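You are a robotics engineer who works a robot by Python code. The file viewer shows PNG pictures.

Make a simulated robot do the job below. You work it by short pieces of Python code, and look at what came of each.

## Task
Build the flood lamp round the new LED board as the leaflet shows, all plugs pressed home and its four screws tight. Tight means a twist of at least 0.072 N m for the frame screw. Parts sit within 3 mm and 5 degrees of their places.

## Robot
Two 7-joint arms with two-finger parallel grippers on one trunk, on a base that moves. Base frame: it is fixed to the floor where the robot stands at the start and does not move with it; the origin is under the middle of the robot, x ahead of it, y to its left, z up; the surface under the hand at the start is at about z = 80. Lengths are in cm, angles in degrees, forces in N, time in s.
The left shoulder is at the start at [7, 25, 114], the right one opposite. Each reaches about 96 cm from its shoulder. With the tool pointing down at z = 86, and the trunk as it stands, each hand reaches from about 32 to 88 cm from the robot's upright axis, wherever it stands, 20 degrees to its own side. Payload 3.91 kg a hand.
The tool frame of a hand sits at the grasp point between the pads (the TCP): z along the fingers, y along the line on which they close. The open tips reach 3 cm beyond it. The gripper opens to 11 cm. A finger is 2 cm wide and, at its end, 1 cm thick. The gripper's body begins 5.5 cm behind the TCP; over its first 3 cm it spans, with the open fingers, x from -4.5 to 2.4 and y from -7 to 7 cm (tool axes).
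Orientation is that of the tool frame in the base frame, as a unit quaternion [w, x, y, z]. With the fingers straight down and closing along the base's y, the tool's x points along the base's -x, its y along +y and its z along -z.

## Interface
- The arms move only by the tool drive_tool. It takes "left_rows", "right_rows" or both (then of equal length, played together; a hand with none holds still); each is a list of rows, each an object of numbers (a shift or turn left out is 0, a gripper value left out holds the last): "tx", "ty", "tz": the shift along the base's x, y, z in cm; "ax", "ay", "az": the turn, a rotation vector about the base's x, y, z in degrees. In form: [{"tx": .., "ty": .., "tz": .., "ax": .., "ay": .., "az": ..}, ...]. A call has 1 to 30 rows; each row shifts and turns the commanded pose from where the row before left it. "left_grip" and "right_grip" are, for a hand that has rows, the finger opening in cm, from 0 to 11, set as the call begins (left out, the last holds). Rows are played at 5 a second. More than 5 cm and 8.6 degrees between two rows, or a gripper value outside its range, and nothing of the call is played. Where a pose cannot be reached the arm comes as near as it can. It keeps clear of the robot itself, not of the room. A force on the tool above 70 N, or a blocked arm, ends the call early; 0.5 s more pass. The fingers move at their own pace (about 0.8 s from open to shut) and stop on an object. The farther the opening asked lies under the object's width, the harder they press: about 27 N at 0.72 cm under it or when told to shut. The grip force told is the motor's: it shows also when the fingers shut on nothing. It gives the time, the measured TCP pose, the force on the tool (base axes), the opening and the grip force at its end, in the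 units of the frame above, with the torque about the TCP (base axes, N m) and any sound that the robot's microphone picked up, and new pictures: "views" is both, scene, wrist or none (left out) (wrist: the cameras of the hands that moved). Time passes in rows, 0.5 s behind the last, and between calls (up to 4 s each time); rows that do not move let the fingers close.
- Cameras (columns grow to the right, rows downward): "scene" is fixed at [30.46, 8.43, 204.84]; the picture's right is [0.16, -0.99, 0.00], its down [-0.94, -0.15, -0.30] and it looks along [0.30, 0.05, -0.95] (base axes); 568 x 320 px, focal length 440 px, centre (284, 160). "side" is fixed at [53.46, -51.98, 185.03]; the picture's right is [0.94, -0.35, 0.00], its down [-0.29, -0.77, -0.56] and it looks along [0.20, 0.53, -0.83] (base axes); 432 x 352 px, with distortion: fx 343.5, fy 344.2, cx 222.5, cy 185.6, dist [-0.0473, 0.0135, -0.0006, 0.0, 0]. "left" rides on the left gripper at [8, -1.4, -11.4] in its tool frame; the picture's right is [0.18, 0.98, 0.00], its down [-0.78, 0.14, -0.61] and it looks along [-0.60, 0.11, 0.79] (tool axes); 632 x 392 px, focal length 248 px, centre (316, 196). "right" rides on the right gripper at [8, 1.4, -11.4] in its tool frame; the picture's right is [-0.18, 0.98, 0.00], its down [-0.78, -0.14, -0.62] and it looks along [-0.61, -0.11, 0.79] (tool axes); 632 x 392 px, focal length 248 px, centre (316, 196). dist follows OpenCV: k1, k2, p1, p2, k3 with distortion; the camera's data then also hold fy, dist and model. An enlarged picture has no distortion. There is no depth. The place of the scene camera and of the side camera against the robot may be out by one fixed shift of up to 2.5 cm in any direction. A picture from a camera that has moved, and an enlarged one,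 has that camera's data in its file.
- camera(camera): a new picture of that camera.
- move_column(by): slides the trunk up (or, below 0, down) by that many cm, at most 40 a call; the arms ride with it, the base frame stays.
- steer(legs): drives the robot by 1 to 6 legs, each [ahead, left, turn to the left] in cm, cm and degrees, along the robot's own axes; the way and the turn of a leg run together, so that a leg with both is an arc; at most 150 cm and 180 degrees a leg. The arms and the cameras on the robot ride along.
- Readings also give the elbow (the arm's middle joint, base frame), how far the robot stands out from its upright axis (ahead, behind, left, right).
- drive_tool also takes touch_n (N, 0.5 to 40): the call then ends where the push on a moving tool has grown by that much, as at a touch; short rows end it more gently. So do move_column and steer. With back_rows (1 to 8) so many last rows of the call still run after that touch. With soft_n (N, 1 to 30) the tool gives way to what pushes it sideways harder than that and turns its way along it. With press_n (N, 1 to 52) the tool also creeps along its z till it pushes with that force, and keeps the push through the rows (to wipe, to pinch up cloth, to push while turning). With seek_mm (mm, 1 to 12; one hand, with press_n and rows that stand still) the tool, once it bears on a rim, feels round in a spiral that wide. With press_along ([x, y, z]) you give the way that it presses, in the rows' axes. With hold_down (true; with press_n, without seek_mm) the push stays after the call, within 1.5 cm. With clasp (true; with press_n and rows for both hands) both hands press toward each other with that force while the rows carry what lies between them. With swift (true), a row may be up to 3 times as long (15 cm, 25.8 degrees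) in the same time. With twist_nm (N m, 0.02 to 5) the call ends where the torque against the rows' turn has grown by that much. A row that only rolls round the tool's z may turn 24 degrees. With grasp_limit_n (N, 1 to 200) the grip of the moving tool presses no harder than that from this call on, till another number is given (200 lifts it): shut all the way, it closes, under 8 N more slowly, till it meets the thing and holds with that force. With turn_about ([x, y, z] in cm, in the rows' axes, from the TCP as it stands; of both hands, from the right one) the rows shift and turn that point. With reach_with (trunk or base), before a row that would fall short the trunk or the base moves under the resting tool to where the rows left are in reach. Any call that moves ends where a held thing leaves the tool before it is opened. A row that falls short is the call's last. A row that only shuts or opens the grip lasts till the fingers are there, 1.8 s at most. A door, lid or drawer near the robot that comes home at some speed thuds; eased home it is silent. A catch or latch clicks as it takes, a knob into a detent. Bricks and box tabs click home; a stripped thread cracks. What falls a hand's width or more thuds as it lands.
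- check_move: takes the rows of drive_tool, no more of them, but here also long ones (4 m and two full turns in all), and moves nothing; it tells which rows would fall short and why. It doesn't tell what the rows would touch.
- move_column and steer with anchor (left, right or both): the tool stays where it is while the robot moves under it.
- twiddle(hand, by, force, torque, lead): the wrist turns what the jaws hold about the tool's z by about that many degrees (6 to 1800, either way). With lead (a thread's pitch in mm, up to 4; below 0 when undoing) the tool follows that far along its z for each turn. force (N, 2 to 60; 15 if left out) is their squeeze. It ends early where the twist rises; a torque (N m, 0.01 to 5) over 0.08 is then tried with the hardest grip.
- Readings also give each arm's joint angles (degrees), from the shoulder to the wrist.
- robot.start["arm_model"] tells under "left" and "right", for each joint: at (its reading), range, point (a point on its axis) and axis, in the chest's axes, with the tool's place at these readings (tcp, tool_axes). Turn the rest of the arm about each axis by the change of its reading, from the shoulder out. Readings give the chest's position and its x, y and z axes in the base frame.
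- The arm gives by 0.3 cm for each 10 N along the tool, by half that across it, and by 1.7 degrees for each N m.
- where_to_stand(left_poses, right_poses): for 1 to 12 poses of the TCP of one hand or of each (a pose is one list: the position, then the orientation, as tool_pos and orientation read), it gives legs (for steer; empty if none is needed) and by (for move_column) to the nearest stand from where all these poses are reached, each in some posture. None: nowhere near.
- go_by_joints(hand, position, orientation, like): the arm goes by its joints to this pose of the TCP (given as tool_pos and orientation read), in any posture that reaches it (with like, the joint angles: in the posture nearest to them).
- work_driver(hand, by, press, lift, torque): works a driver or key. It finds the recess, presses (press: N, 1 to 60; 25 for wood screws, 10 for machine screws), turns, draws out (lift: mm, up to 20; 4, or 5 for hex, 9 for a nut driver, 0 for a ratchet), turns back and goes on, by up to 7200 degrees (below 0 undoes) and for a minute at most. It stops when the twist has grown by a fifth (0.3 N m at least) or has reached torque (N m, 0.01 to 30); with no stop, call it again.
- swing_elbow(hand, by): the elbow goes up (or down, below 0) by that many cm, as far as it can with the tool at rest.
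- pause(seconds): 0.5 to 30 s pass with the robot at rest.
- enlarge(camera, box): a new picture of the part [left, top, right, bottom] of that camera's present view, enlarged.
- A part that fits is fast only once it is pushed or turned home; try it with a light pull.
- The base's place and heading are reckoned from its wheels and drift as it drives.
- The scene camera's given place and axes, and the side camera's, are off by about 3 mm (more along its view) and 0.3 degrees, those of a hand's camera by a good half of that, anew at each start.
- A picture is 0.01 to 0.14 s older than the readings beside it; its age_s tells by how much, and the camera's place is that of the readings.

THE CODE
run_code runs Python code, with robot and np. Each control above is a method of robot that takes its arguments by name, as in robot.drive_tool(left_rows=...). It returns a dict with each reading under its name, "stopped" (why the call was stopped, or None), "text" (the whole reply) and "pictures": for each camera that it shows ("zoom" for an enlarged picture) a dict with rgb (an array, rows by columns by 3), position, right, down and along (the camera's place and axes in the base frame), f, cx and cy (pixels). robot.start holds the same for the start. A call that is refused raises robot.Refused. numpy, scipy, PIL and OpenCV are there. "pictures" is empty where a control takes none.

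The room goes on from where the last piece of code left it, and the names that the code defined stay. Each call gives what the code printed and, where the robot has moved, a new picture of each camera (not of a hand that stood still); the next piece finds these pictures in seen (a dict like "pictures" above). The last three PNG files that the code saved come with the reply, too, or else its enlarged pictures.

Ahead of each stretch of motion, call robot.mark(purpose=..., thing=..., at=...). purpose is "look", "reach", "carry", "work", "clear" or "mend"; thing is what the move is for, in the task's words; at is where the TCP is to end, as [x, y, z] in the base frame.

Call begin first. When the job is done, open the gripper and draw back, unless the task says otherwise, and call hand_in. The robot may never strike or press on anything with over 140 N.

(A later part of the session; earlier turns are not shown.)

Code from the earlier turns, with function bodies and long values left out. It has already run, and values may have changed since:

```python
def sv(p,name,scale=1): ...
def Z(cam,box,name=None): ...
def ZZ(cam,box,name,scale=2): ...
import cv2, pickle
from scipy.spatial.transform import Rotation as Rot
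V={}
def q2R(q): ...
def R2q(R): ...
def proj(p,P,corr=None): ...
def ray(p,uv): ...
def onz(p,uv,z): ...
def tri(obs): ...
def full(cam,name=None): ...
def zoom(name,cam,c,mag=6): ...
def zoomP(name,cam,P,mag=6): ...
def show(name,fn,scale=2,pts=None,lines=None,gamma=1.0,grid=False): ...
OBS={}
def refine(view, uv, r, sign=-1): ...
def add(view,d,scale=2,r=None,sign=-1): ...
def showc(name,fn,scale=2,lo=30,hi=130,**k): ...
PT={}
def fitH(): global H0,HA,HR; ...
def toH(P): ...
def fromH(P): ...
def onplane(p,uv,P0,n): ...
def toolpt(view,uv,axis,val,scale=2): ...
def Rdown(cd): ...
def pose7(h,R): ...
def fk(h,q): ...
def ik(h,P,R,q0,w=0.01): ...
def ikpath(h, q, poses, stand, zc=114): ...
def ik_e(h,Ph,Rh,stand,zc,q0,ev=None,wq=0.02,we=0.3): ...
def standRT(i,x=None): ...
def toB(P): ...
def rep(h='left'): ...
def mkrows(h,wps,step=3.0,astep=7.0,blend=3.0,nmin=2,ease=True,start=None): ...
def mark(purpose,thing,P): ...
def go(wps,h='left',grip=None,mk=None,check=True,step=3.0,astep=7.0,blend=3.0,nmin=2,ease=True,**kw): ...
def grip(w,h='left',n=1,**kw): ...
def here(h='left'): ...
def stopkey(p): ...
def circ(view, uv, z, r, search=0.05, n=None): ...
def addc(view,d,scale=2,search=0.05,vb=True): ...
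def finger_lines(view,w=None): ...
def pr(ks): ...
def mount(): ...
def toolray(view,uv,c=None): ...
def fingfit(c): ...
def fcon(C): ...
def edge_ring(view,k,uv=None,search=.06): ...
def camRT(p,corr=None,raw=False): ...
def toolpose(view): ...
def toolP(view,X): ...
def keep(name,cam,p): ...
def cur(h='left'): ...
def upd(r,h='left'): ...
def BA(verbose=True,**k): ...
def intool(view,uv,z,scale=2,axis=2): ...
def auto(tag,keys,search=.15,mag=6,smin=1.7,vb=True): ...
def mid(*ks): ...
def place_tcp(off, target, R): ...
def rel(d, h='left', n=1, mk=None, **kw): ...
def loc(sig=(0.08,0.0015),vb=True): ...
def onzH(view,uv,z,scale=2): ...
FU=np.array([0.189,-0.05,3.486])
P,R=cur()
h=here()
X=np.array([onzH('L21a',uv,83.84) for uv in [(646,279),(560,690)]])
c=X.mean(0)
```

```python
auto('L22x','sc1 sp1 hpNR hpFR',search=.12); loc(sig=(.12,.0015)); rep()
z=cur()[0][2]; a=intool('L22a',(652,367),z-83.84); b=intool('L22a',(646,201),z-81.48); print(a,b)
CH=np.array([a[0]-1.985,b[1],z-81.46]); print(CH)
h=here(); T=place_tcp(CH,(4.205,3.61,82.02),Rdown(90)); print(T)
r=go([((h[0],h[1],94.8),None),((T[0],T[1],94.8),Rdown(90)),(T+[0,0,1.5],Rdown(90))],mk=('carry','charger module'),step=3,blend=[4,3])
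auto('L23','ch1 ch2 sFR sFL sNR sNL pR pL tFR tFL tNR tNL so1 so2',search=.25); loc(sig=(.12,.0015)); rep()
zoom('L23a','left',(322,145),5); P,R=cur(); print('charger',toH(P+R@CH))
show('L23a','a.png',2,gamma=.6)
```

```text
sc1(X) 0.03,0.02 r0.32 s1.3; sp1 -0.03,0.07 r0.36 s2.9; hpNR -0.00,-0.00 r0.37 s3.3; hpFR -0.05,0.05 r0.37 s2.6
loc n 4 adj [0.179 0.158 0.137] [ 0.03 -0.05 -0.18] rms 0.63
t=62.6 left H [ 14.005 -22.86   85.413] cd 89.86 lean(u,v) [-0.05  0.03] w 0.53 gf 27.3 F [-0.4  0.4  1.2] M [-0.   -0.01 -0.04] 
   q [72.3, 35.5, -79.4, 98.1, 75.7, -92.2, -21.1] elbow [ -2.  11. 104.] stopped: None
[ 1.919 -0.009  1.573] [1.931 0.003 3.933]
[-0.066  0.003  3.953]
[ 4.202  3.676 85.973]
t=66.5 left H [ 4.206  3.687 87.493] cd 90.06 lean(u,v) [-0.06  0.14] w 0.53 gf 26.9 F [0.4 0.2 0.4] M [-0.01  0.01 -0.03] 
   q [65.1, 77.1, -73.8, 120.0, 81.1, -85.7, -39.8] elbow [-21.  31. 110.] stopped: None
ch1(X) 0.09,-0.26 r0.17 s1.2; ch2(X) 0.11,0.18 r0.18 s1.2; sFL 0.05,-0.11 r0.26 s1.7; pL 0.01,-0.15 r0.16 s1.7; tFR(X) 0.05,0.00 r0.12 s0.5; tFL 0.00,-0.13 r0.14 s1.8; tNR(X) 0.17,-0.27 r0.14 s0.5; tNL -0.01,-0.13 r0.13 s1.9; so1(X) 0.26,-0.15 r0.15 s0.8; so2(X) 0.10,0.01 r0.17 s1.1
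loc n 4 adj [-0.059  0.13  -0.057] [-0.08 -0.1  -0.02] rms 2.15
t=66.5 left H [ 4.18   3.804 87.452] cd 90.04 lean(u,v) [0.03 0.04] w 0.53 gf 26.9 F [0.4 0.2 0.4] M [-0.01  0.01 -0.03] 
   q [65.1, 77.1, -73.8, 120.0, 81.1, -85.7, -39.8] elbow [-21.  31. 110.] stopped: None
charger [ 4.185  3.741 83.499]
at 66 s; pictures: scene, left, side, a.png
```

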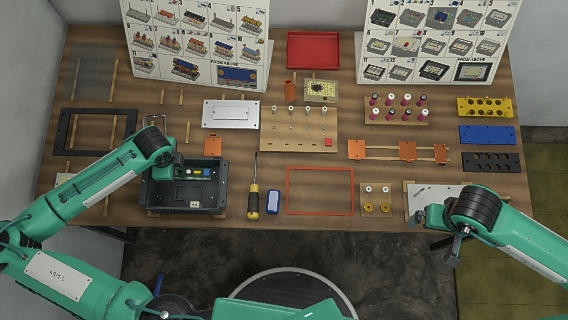

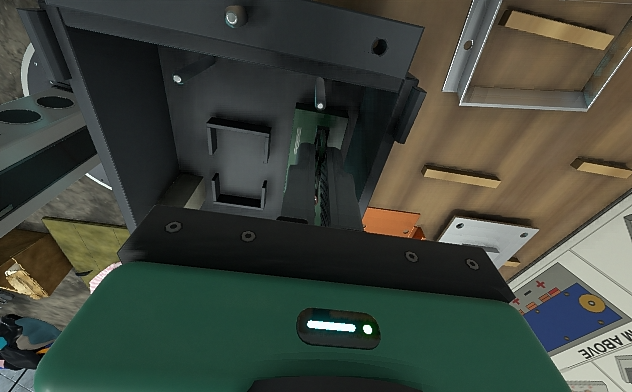

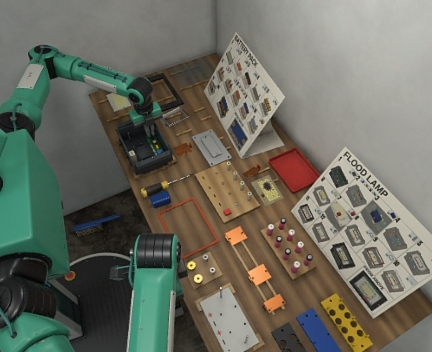

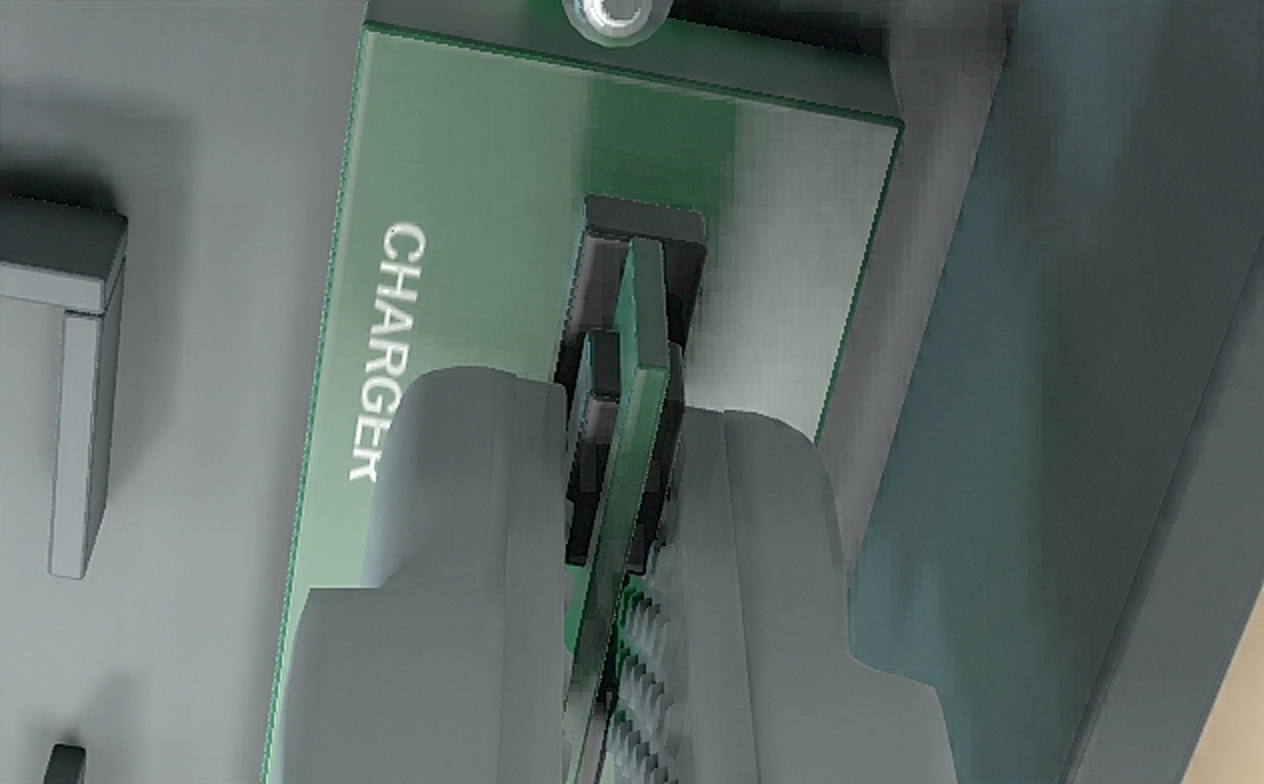

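```python
print([v for v in V if v.startswith('L12_') or v.startswith('L13_')], list(OBS['ch1']))
print(onzH('L23a',(363,24),82.02),onzH('L23a',(906,122),82.02))
v=[v for v in OBS['ch1'] if v.startswith('L13')][0]; show(v,'a.png',2,gamma=.6)
v2=[v for v in OBS['tFL'] if v.startswith('L23')][0]; show(v2,'b.png',2,gamma=.6,pts=[PT['tFL']]); print(v); pr('tFL tNL pL sFL pcbNL pcbFL')
```

```text
['L12_0', 'L12_1', 'L12_2', 'L12_3', 'L12_4', 'L12_5', 'L12_6', 'L12_7', 'L13_0', 'L13_1', 'L13_2', 'L13_3', 'L13_4'] ['hS', 'hD', 'hL', 'L1h', 'L6_2', 'L7_1', 'L8_1', 'L9_1', 'L12_1', 'L13_1', 'L14_1', 'L17_1', 'L18_0', 'L19_0', 'L20_0']
[ 2.223  6.007 82.02 ] [ 5.982  6.023 82.02 ]
L13_1
tFL 3.59,7.60,85.62; tNL -3.61,7.60,85.60; pL -0.02,10.91,88.95; sFL 5.20,10.89,87.95; pcbNL 2.22,5.95,81.96; pcbFL 5.99,6.03,81.81
at 66 s; pictures: a.png, b.png
```

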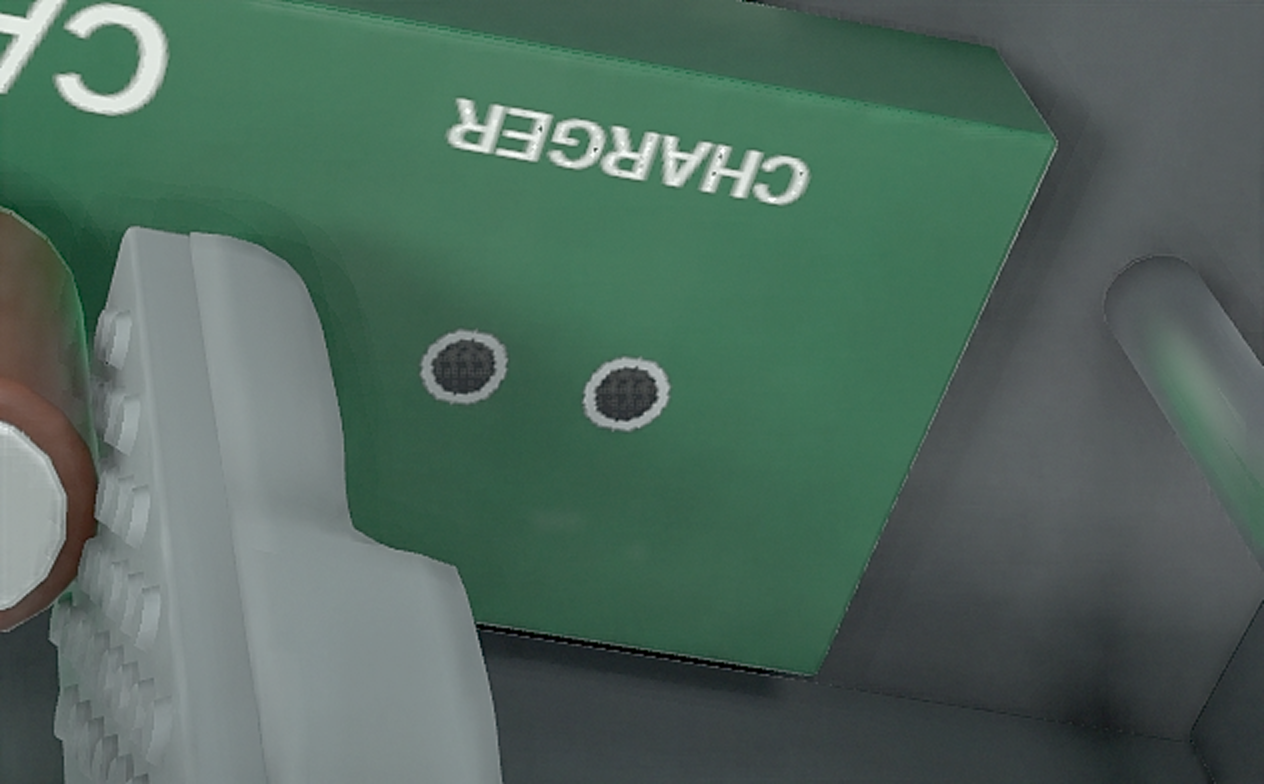

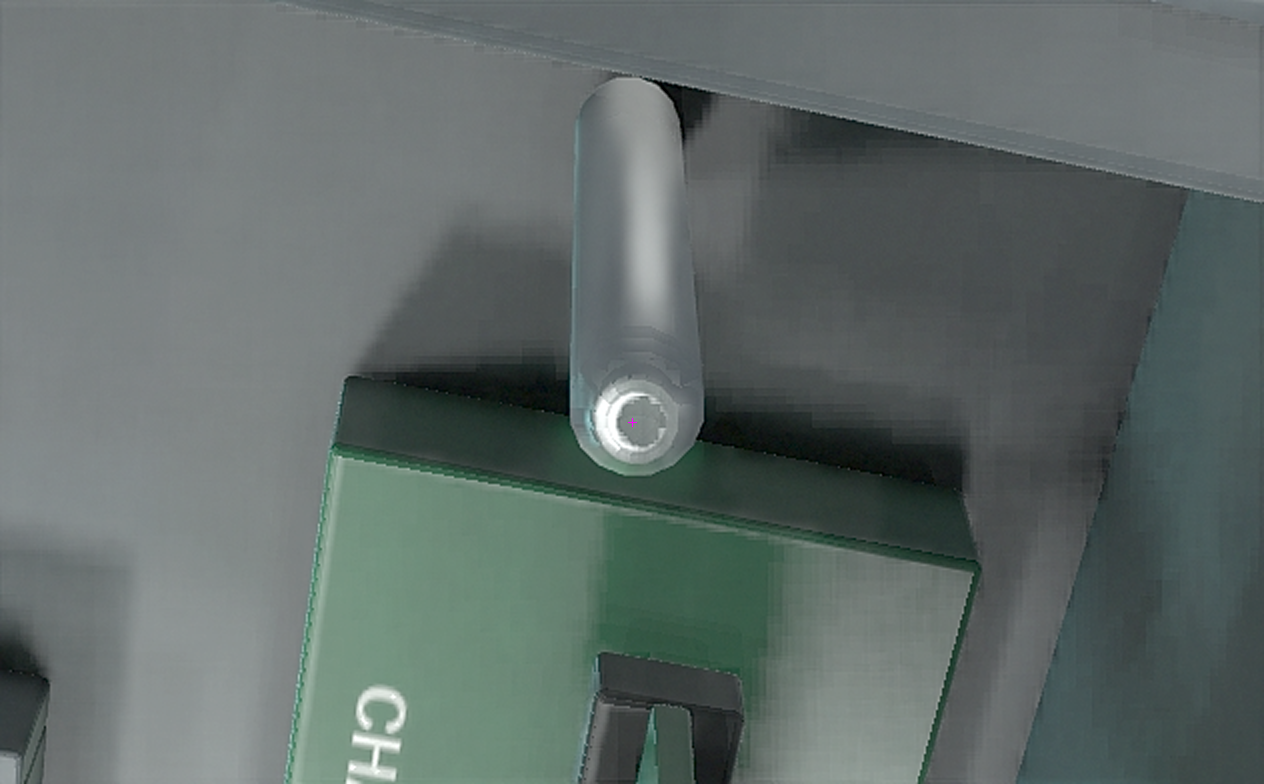

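```python
a=onzH('L13_1',(1059,142),82.0); b=onzH('L13_1',(815,680),82.0); print(a,b)
for k,p_ in (('cNL',a),('cFL',b)): PT[k]=fromH(p_); OBS[k]={}
add('L23a',dict(cNL=(363,24),cFL=(906,122))); loc(sig=(.12,.0015)); P,R=cur(); e=np.array([4.205,3.61,82.02])-toH(P+R@CH); print(e)
r=rel([(e[0]*.85,e[1]*.85,-0.4),(0,0,-0.9)],n=[2,6],mk=('work','charger module'),touch_n=4)
auto('L24','sFL pL tFL tNL',search=.2); loc(sig=(.12,.0015)); P,R=cur(); print('charger',toH(P+R@CH))
zoom('L24a','left',(322,145),5); show('L24a','a.png',2,gamma=.6,pts=[PT['cNL'],PT['cFL']])
```

```text
[ 2.218  5.999 82.   ] [ 6.011  5.989 82.   ]
loc n 6 adj [-0.067  0.138 -0.051] [-0.12 -0.15 -0.03] rms 1.74
[ 0.017 -0.128 -1.492]
  extra: {'stopped in row 8 (left hand)': "the force on the tool changed by as much as was asked; the commanded pose now lies on the row's line, as far along as the tool got"}
t=68.7 left H [ 4.215  3.582 86.543] cd 90.04 lean(u,v) [0.08 0.07] w 0.53 gf 26.6 F [-0.1 -0.5 -1.6] M [-0.03 -0.04 -0.01] 
   q [62.3, 76.6, -72.8, 119.7, 79.5, -84.5, -39.7] elbow [-21.  31. 110.] stopped: stopped in row 8 (left hand): the force on the tool changed by as much as was asked; the commanded pose now lies on the row's line, as far along as the tool got
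sFL 0.05,-0.09 r0.26 s1.8; pL(X) 0.02,-0.12 r0.18 s1.7; tFL(X) -0.01,-0.09 r0.14 s1.6; tNL -0.03,-0.12 r0.13 s1.9
loc n 2 adj [-0.033  0.08  -0.103] [ 0.01 -0.    0.01] rms 0.05
charger [ 4.204  3.607 82.486]
at 69 s; pictures: scene, left, side, a.png
```

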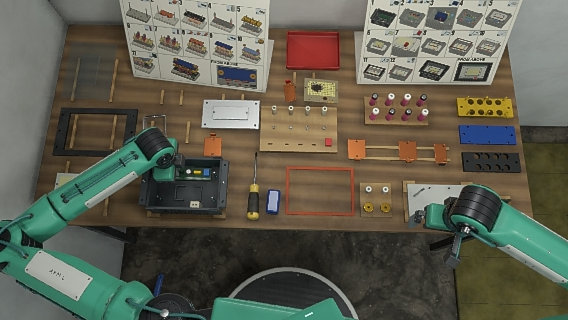

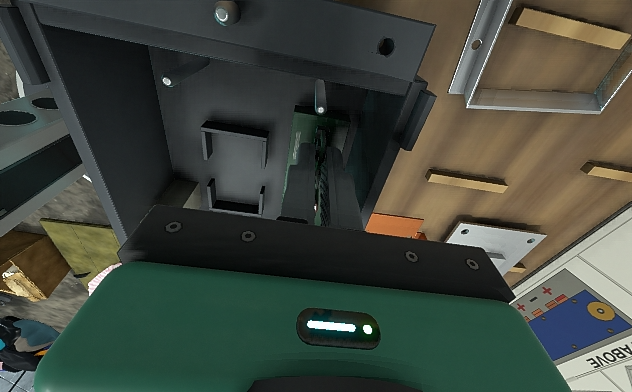

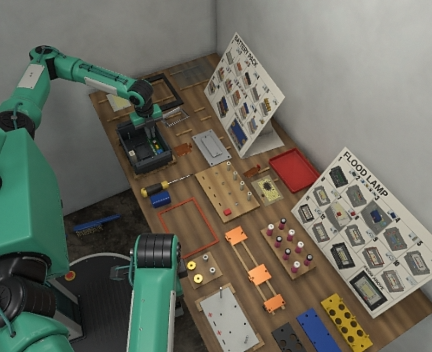

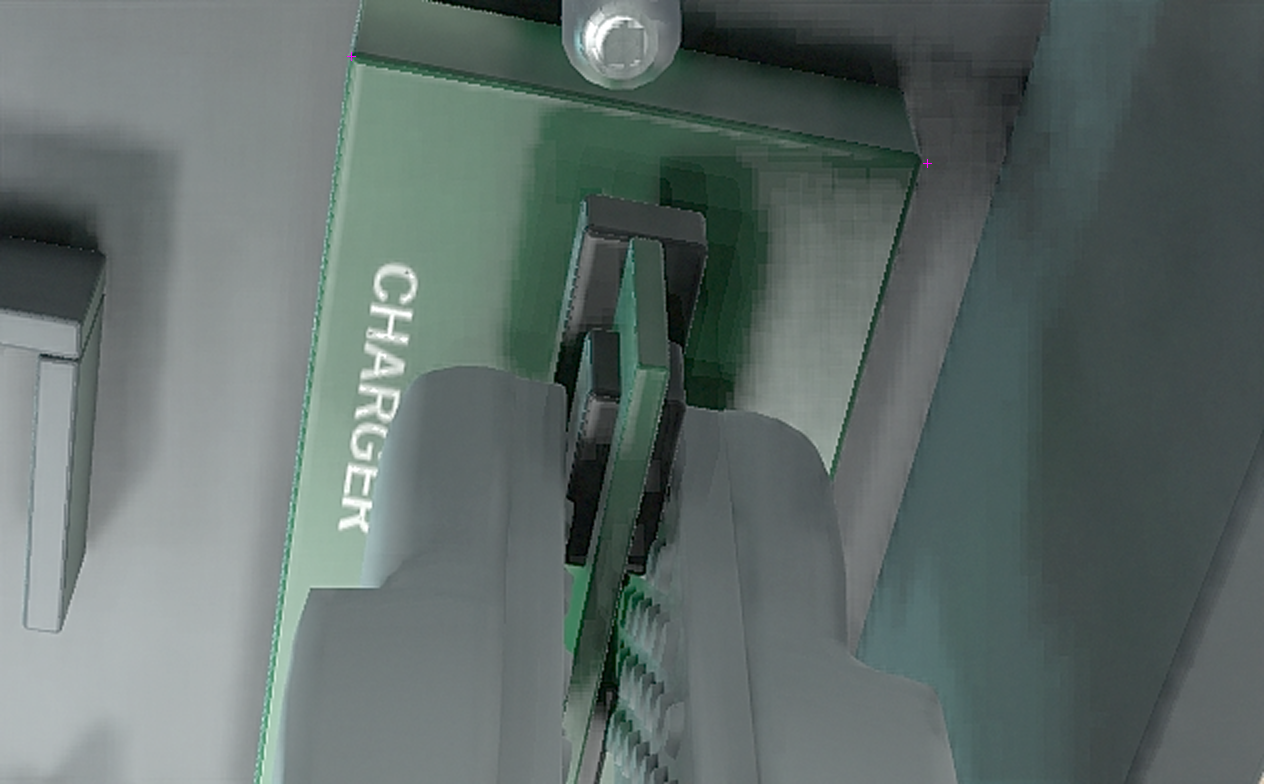

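```python
r=rel([(0,0,-1.03)],n=[7],mk=('work','charger module'),touch_n=16)
auto('L25','sFL pL tFL tNL',search=.2,vb=False); loc(sig=(.12,.0015)); P,R=cur(); print('charger',toH(P+R@CH))
# battery: the highlight on its flat top in the scene picture
X=np.array([onzH('bS',uv,82.8) for uv in [(607,326),(679,330),(662,487),(590,482)]]); print(X,X.mean(0))
def boxlines(c,yaw,L,W,z0,z1):
    R=Rot.from_euler('z',yaw,degrees=True).as_matrix(); q=np.array([[1,1,0],[1,-1,0],[-1,-1,0],[-1,1,0],[1,1,0]])*[L/2,W/2,0]@R.T+[c[0],c[1],0]
    return [fromH(q+[0,0,z0]),fromH(q+[0,0,z1])]+[fromH([p+[0,0,z0],p+[0,0,z1]]) for p in q[:4]]
d=(X[0]+X[1]-X[2]-X[3]); yaw=np.degrees(np.arctan2(d[1],d[0])); print(yaw)
L=boxlines(X.mean(0),yaw,6.8,3.6,80.05,82.8)
zoomP('S25','scene',fromH((-3,-23,82)),6); zoomP('D25','side',fromH((-3,-23,82)),6)
show('S25','a.png',1.5,lines=L); show('D25','b.png',2,lines=L); show('L21bat','c.png',1.5,lines=L)
```

```text
extra: {'heard': 'snap'}
t=70.4 left H [ 4.164  3.671 85.859] cd 90.03 lean(u,v) [0.12 0.14] w 0.53 gf 27.1 F [-0.7  0.2  9.1] M [-0.    0.05 -0.05] 
   q [61.7, 76.4, -73.0, 119.3, 78.9, -83.8, -39.7] elbow [-21.  31. 109.] stopped: None
loc n 2 adj [ 0.032 -0.007  0.016] [-0. -0.  0.] rms 0.01
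charger [ 4.207  3.603 81.922]
[[ -0.598 -23.466  82.8  ]
 [ -0.686 -26.032  82.8  ]
 [ -6.346 -25.587  82.8  ]
 [ -6.227 -23.056  82.8  ]] [ -3.464 -24.535  82.8  ]
-4.332102083084468
at 70 s; pictures: scene, left, side, a.png, b.png, c.png
```

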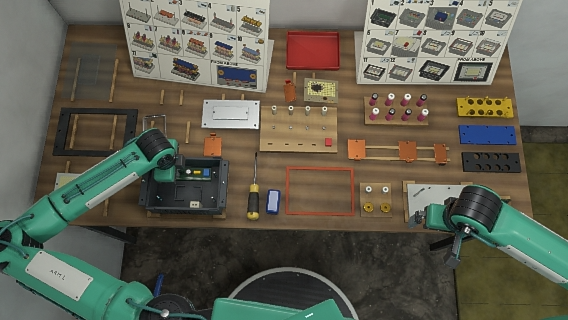

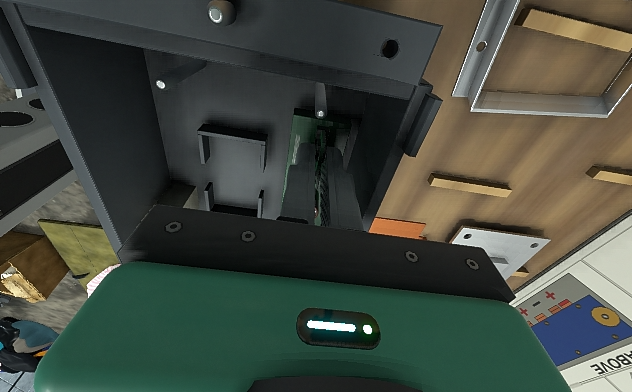

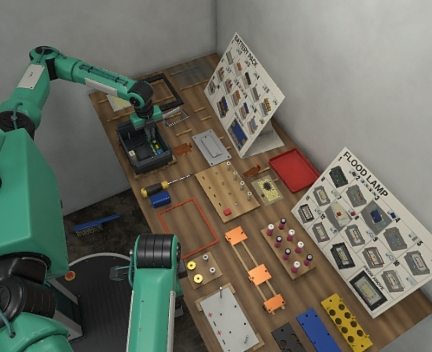

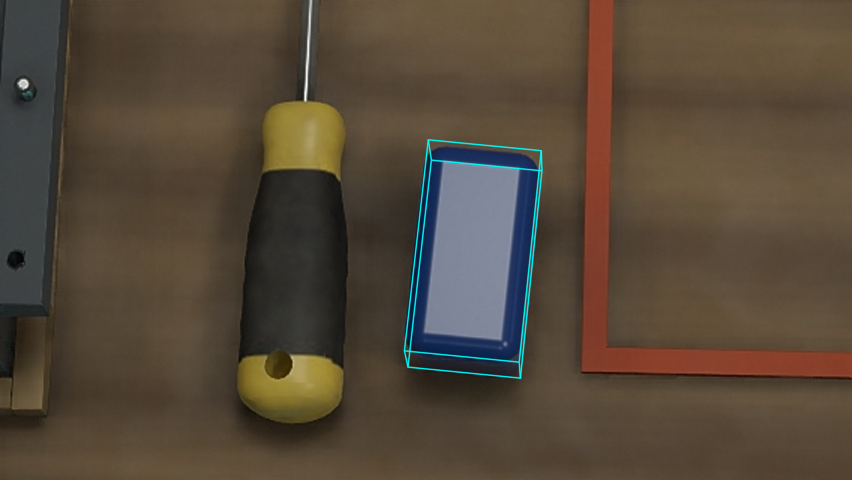

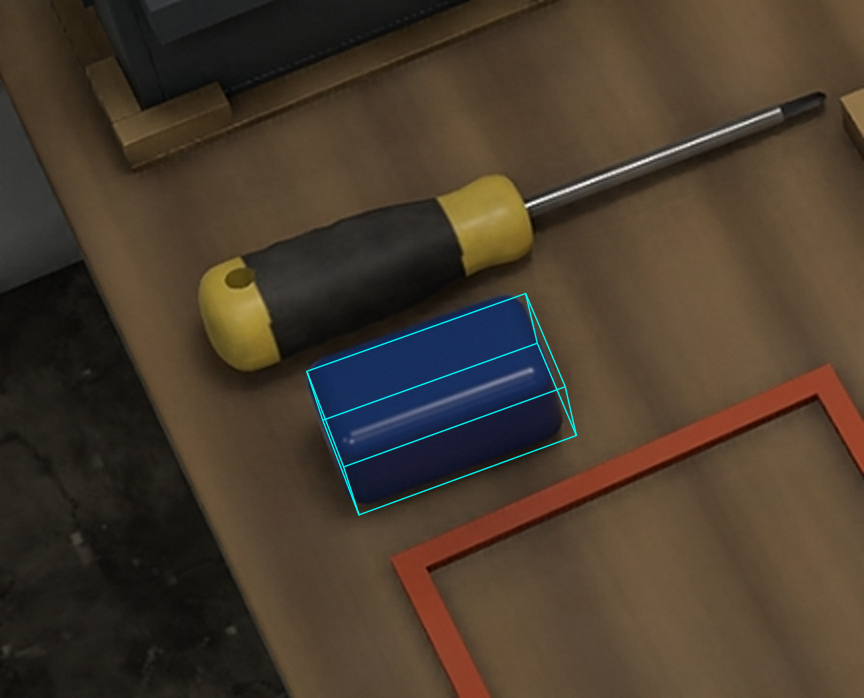

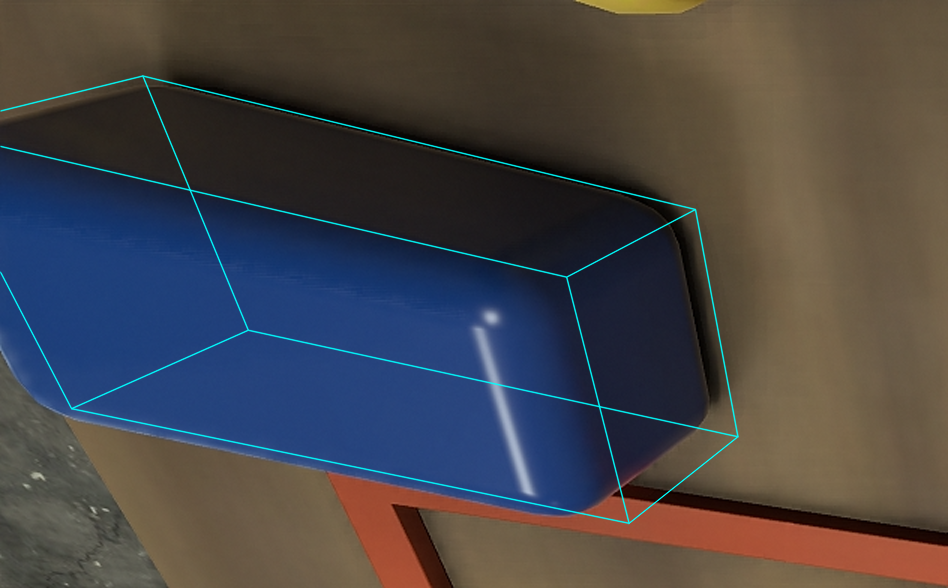

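```python
r=rel([(0,0,0.42)],mk=('clear','charger module'))
r=grip(1.15)
h=here()
r=go([((h[0],h[1],93.5),None),((1,-9,93.5),Rdown(135))],mk=('reach','battery'),step=3,astep=8,blend=[2.5],ease=False)
r=go([((-3.5,-24.52,92),Rdown(175.7)),((-3.5,-24.52,87.3),Rdown(175.7))],mk=('reach','battery'),step=3,astep=8,grip=4.5)
L=boxlines((-3.5,-24.52),-4.3,6.8,3.6,80.05,83.15)
zoom('L26a','left',(322,130),2.5); show('L26a','a.png',2,gamma=.7,lines=L+finger_lines('L26a'))
```

```text
t=70.9 left H [ 4.239  3.659 85.914] cd 90.06 lean(u,v) [-0.    0.13] w 0.53 gf 26.8 F [-0.9 -1.1 -0.1] M [0.01 0.07 0.04] 
   q [61.8, 76.4, -72.9, 119.4, 79.0, -84.0, -39.7] elbow [-21.  31. 109.] stopped: None
  extra: {'left_mean force': [-0.12, 0.15, 0.04], 'right_mean force': [0.0, 0.13, -0.15]}
t=71.6 left H [ 4.04   3.631 86.004] cd 90.09 lean(u,v) [-0.04  0.13] w 1.14 gf 0.1 F [-0.7  0.6 -0.1] M [-0.03 -0.02  0.  ] 
   q [61.7, 76.5, -72.9, 119.5, 79.1, -84.0, -39.7] elbow [-21.  31. 109.] stopped: None
t=73.9 left H [ 1.109 -9.171 93.588] cd 135.02 lean(u,v) [0.21 0.19] w 1.14 gf 0.0 F [-0.3 -0.7 -0.4] M [-0.02 -0.03  0.02] 
   q [71.7, 61.7, -70.5, 128.4, 84.9, -97.9, 27.6] elbow [-12.  25. 108.] stopped: None
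t=76.0 left H [ -3.609 -24.292  87.262] cd 175.80 lean(u,v) [ 0.02 -0.25] w 4.51 gf 0.1 F [0.3 0.3 0.2] M [-0.02  0.01  0.01] 
   q [69.5, 38.1, -80.6, 127.3, 74.9, -96.5, 90.5] elbow [ -3.  13. 102.] stopped: None
at 76 s; pictures: scene, left, side, a.png
```

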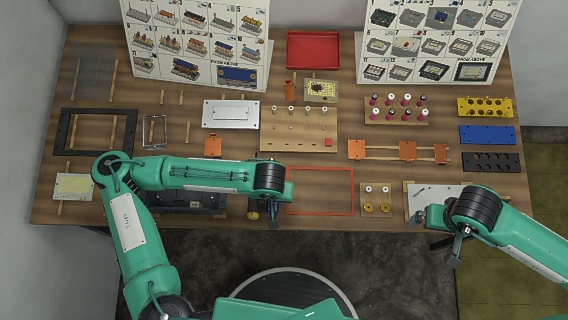

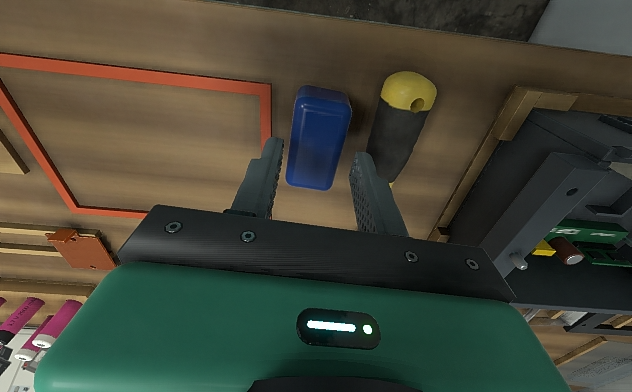

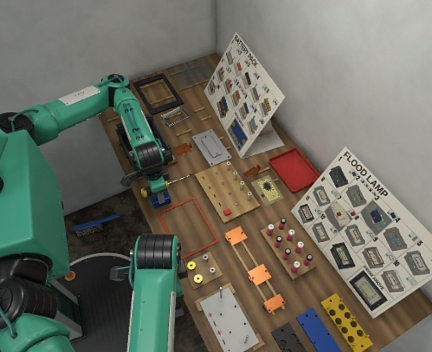

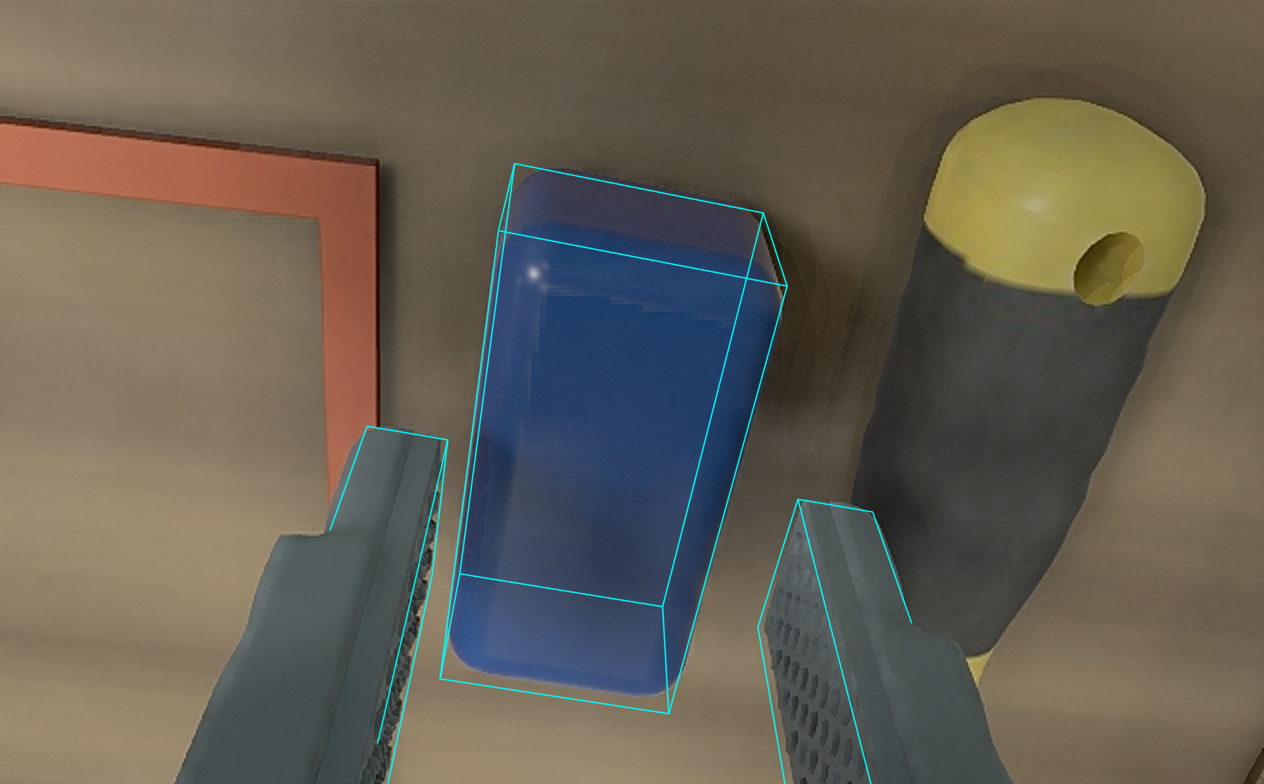

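```python
zoom('L26d','left',(405,130),3.2)
r=go([((-3.53,-24.5,84.6),None)],mk=('reach','battery'),step=1.2)
r=grip(0)
zoom('L27a','left',(322,150),2.5)
def rbox_sil(view,P,R,dim,r):
    # convex silhouette of a rounded box (centre P, axes R) in the view
    u=np.random.RandomState(0).randn(1500,3); u/=np.linalg.norm(u,axis=1)[:,None]
    X=np.sign(u)*(np.array(dim)/2-r)+u*r
    uv=proj(V[view],P+X@R.T).astype(np.float32); idx=cv2.convexHull(uv,returnPoints=False).ravel()
    W=P+X[idx]@R.T; return np.vstack([W,W[:1]])
Rb=HR@Rot.from_euler('z',-4.3,degrees=True).as_matrix()
show('L27a','a.png',2,gamma=.7,lines=[rbox_sil('L27a',fromH((-3.52,-24.52,81.62)),Rb,(6.8,3.6,3.1),.5)])
```

```text
t=77.3 left H [ -3.283 -24.514  84.495] cd 175.72 lean(u,v) [-0.   -0.32] w 4.51 gf 0.1 F [-0.7 -0.7  0.4] M [-0.   -0.01 -0.01] 
   q [67.8, 37.8, -83.3, 125.7, 71.6, -94.0, 89.6] elbow [ -3.  13. 102.] stopped: None
  extra: {'left_mean force': [0.55, -0.51, 1.3], 'right_mean force': [-0.01, -0.09, -0.14]}
t=78.3 left H [ -3.31  -24.492  84.511] cd 175.78 lean(u,v) [-0.09 -0.4 ] w 3.65 gf 27.0 F [ 1.  -1.4  2.2] M [-0.03 -0.02  0.  ] 
   q [67.8, 37.9, -83.2, 125.7, 71.6, -93.9, 89.6] elbow [ -3.  12. 101.] stopped: None
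at 78 s; pictures: scene, left, side, a.png
```

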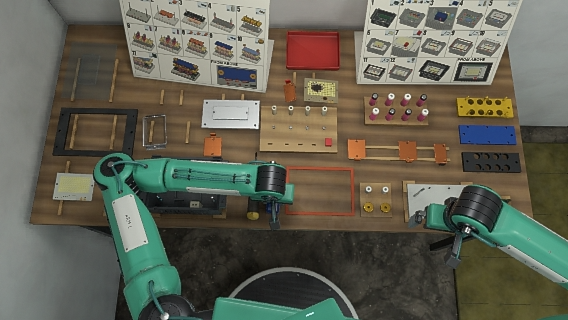

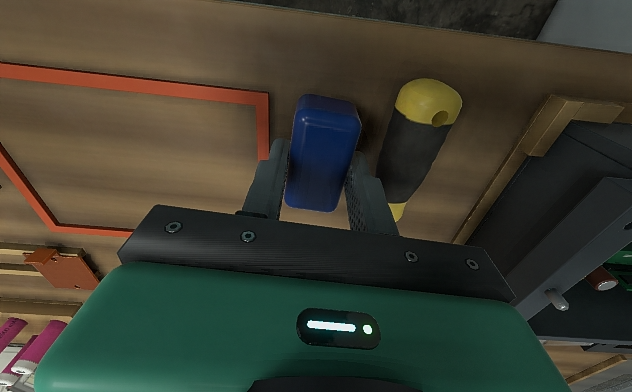

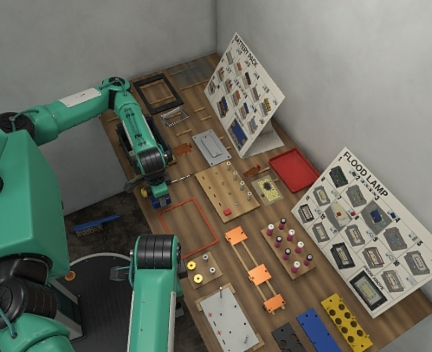

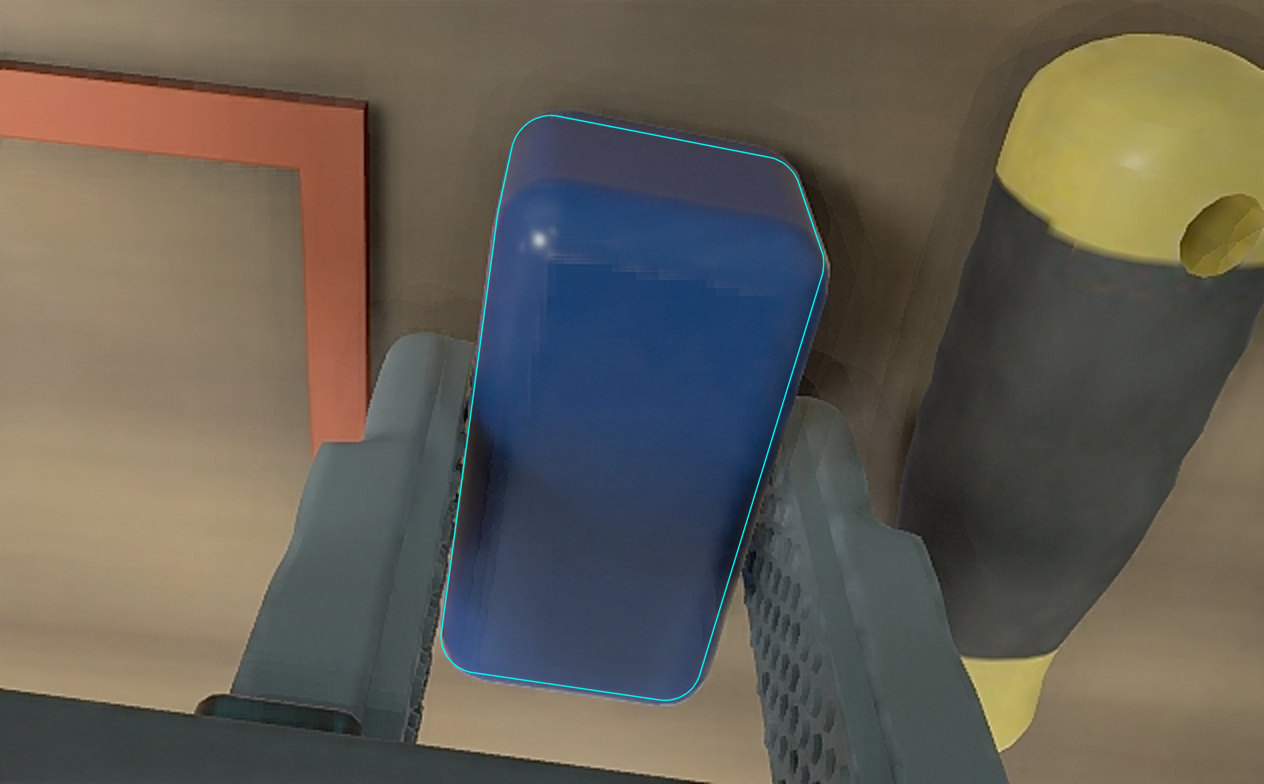

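```python
P,R=cur(); BAT=(fromH((-3.52,-24.51,80.06))-P)@R; BAT[1]=0; print(BAT)
h=here(); T=place_tcp(BAT,(-1.6,0,80.75),Rdown(90)); print(T)
r=go([((h[0],h[1],95),Rdown(165)),((T[0],T[1],95),Rdown(90)),(T+[0,0,2.6],Rdown(90))],mk=('carry','battery'),step=3,astep=8,blend=[4,2.5])
auto('L28','sFL sNL pL tFL tNL tNR so1 so2',search=.25); loc(sig=(.12,.0015)); rep()
zoom('L28a','left',(322,130),2.4); P,R=cur(); print('bat',toH(P+R@BAT))
show('L28a','a.png',2,gamma=.6,pts=[PT[k] for k in('trFL','trNL','trFLi','trNLi')],lines=[rbox_sil('L28a',P+R@(BAT-[0,0,1.57]),R,(6.9,3.7,3.14),.5)])
pr('trFL trNL trFR trNR trFLi trNLi trFRi trNRi')
```

```text
[0.204 0.    4.451]
[-1.6   -0.204 85.201]
t=82.3 left H [-1.9   -0.261 87.847] cd 90.33 lean(u,v) [ 0.04 -0.2 ] w 3.65 gf 27.0 F [-0.2 -0.2 -1.5] M [-0.02 -0.02  0.  ] 
   q [63.7, 78.0, -74.5, 131.2, 79.1, -85.5, -28.9] elbow [-22.  31. 110.] stopped: None
tFL -0.19,-0.06 r0.15 s1.7; tNR(X) 0.07,-0.27 r0.15 s0.2; so1(X) -0.19,0.02 r0.20 s1.0; so2(X) -0.24,0.20 r0.15 s0.7
loc n 1 adj [0.14  0.081 0.068] [ 0.01 -0.02  0.  ] rms 0.05
t=82.3 left H [-1.745 -0.198 87.915] cd 90.33 lean(u,v) [ 0.06 -0.19] w 3.65 gf 27.0 F [-0.2 -0.2 -1.5] M [-0.02 -0.02  0.  ] 
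   q [63.7, 78.0, -74.5, 131.2, 79.1, -85.5, -28.9] elbow [-22.  31. 110.] stopped: None
bat [-1.742 -0.009 83.462]
trFL 0.65,3.79,81.70; trNL -3.80,3.75,81.79; trFR 0.60,-3.74,81.83; trNR -3.84,-3.80,81.88; trFLi 0.61,1.21,81.85; trNLi -3.55,1.22,81.66; trFRi 0.58,-1.21,81.81; trNRi -3.58,-1.21,81.85
at 82 s; pictures: scene, left, side, a.png
```

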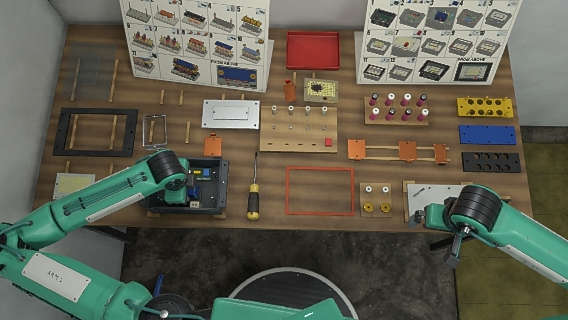

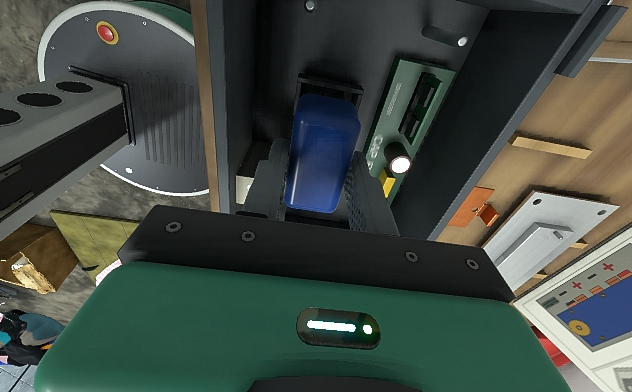

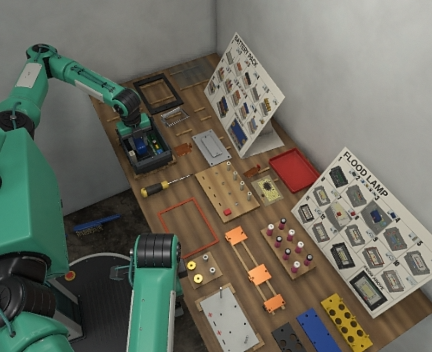

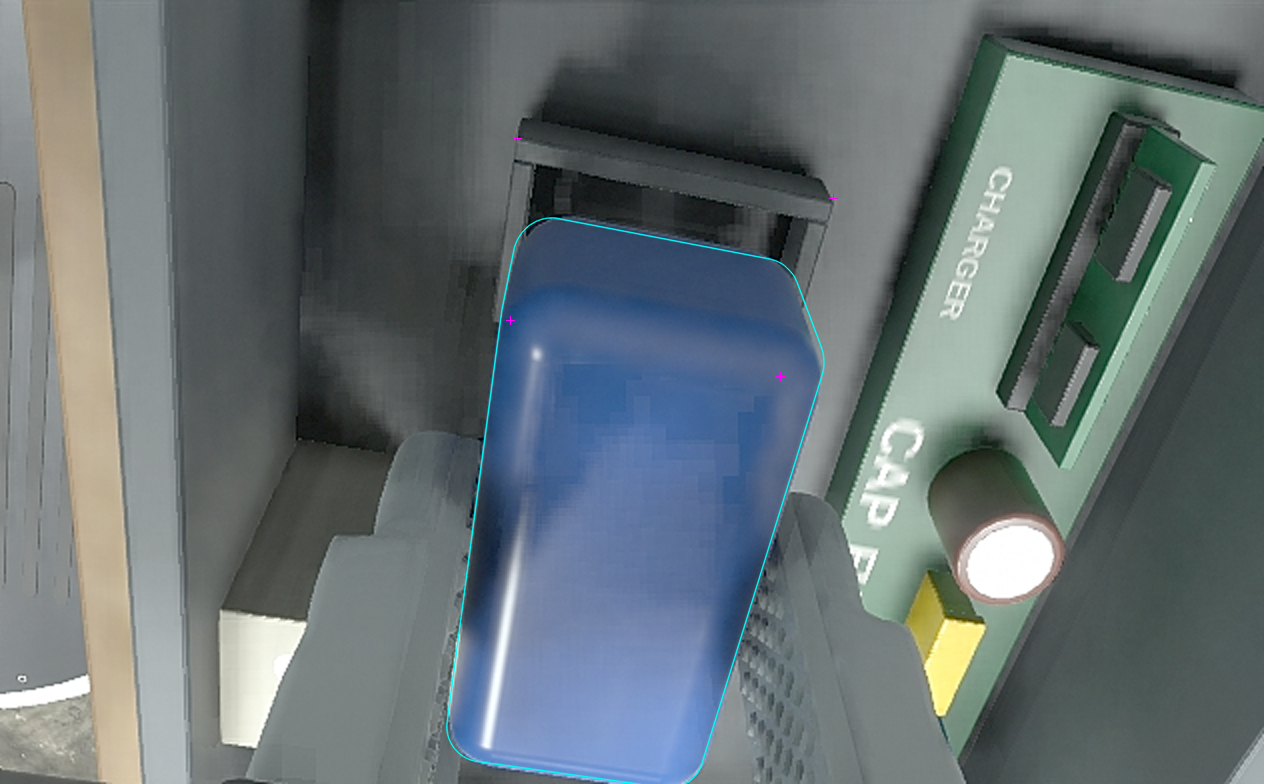

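```python
print([onzH('L28a',uv,81.8) for uv in [(518,140),(833,201),(514,162),(829,221),(533,165),(810,217)]])
r=rel([(0.14,0.0,-1.0),(0,0,-1.9)],n=[2,7],mk=('carry','battery'),touch_n=4)
auto('L29','tFL tNL',search=.25); loc(sig=(.12,.0015)); P,R=cur(); print('bat',toH(P+R@BAT))
zoom('L29a','left',(322,130),2.4); show('L29a','a.png',1.5,gamma=.6,pts=[PT[k] for k in('trFL','trNL')])
```

```text
[array([-3.794,  3.744, 81.8  ]), array([ 0.628,  3.787, 81.8  ]), array([-3.808,  3.458, 81.8  ]), array([ 0.654,  3.519, 81.8  ]), array([-3.547,  3.469, 81.8  ]), array([ 0.376,  3.521, 81.8  ])]
  extra: {'stopped in row 9 (left hand)': "the force on the tool changed by as much as was asked; the commanded pose now lies on the row's line, as far along as the tool got"}
t=84.6 left H [-1.561 -0.309 85.345] cd 89.88 lean(u,v) [-0.03 -0.23] w 3.65 gf 26.8 F [-0.4  0.2 -0.1] M [0.04 0.02 0.03] 
   q [61.0, 77.1, -75.9, 129.9, 76.0, -83.0, -29.5] elbow [-22.  31. 109.] stopped: stopped in row 9 (left hand): the force on the tool changed by as much as was asked; the commanded pose now lies on the row's line, as far along as the tool got
tFL(X) 0.08,-0.09 r0.15 s1.6
loc n 0 adj [0. 0. 0.] [0. 0. 0.] 
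bat [-1.563 -0.122 80.893]
at 85 s; pictures: scene, left, side, a.png
```

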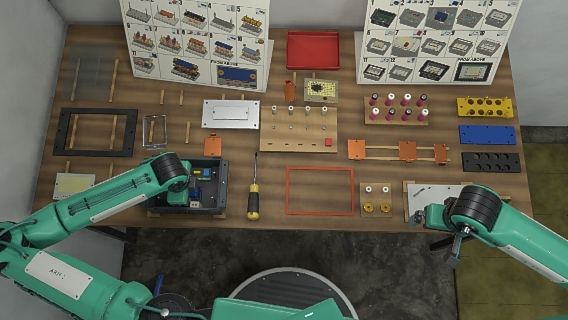

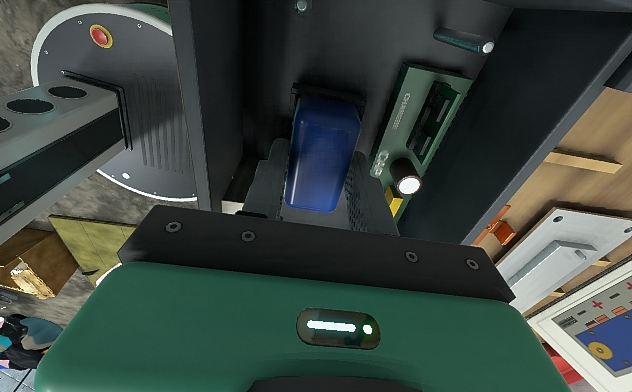

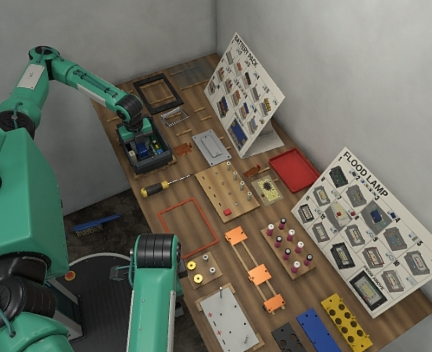

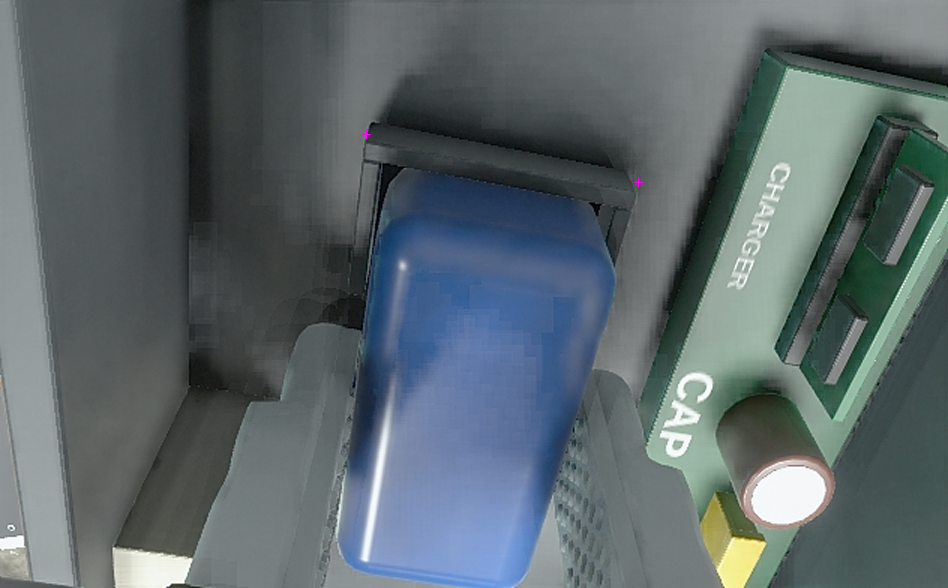

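```python
r=grip(4.4,) if not robot.mark(purpose='clear',thing='battery',at=[round(float(a),2) for a in toB(cur()[0])]) or True else None
h=here(); pr('sp1 sp2 sp3 sp4')
s=toH(PT['sp1'])
r=go([((h[0],h[1],94),None),((s[0],s[1],94),Rdown(90)),((s[0],s[1],89.3),Rdown(90))],mk=('reach','spacer'),step=3,blend=[2.5,3])
auto('L30','sp1 sp2 sp3 sp4 sc1 sc2 sc3 hpNR hpFR hpNL',search=.25); loc(sig=(.12,.0015)); rep()
zoom('L30a','left',(322,140),4); show('L30a','a.png',1.5,gamma=.8)
zoomP('S30','scene',fromH((0,0,82)),5); show('S30','b.png',gamma=.7)
```

```text
extra: {'left_mean force': [0.25, 0.05, -0.08], 'right_mean force': [0.06, 0.16, 0.27]}
t=85.2 left H [-1.572 -0.307 85.364] cd 89.88 lean(u,v) [-0.13 -0.22] w 4.34 gf 0.1 F [-0.7 -0.4 -0.4] M [-0.02 -0.04  0.  ] 
   q [61.1, 77.1, -75.9, 129.9, 76.1, -83.0, -29.5] elbow [-22.  31. 109.] stopped: None
sp1 24.01,-23.98,85.36; sp2 24.02,-28.98,85.35; sp3 24.02,-33.98,85.35; sp4 24.01,-38.98,85.38
t=89.3 left H [ 23.983 -23.908  89.176] cd 89.88 lean(u,v) [ 0.19 -0.11] w 4.34 gf 0.1 F [-0.6  0.3  0.2] M [0.   0.02 0.  ] 
   q [75.6, 27.0, -74.9, 76.9, 75.4, -94.9, -34.8] elbow [  1.   6. 106.] stopped: None
sp1(X) -0.08,0.10 r0.37 s1.4; sp2 -0.08,0.09 r0.36 s3.2; sp3(X) 0.23,-0.16 r0.37 s0.2; sp4(X) 0.16,-0.04 r0.34 s0.6; sc1 -0.15,0.06 r0.32 s2.7; sc2(X) -0.13,0.09 r0.30 s0.7; sc3(X) -0.12,0.26 r0.34 s0.5; hpNR -0.10,0.06 r0.37 s4.1; hpFR -0.09,0.10 r0.37 s3.7
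loc n 4 adj [ 0.104 -0.061 -0.019] [-0.02 -0.03 -0.07] rms 1.72
t=89.3 left H [ 24.075 -23.989  89.161] cd 89.81 lean(u,v) [ 0.22 -0.14] w 4.34 gf 0.1 F [-0.6  0.3  0.2] M [0.   0.02 0.  ] 
   q [75.6, 27.0, -74.9, 76.9, 75.4, -94.9, -34.8] elbow [  1.   6. 106.] stopped: None
at 89 s; pictures: scene, left, side, a.png, b.png
```

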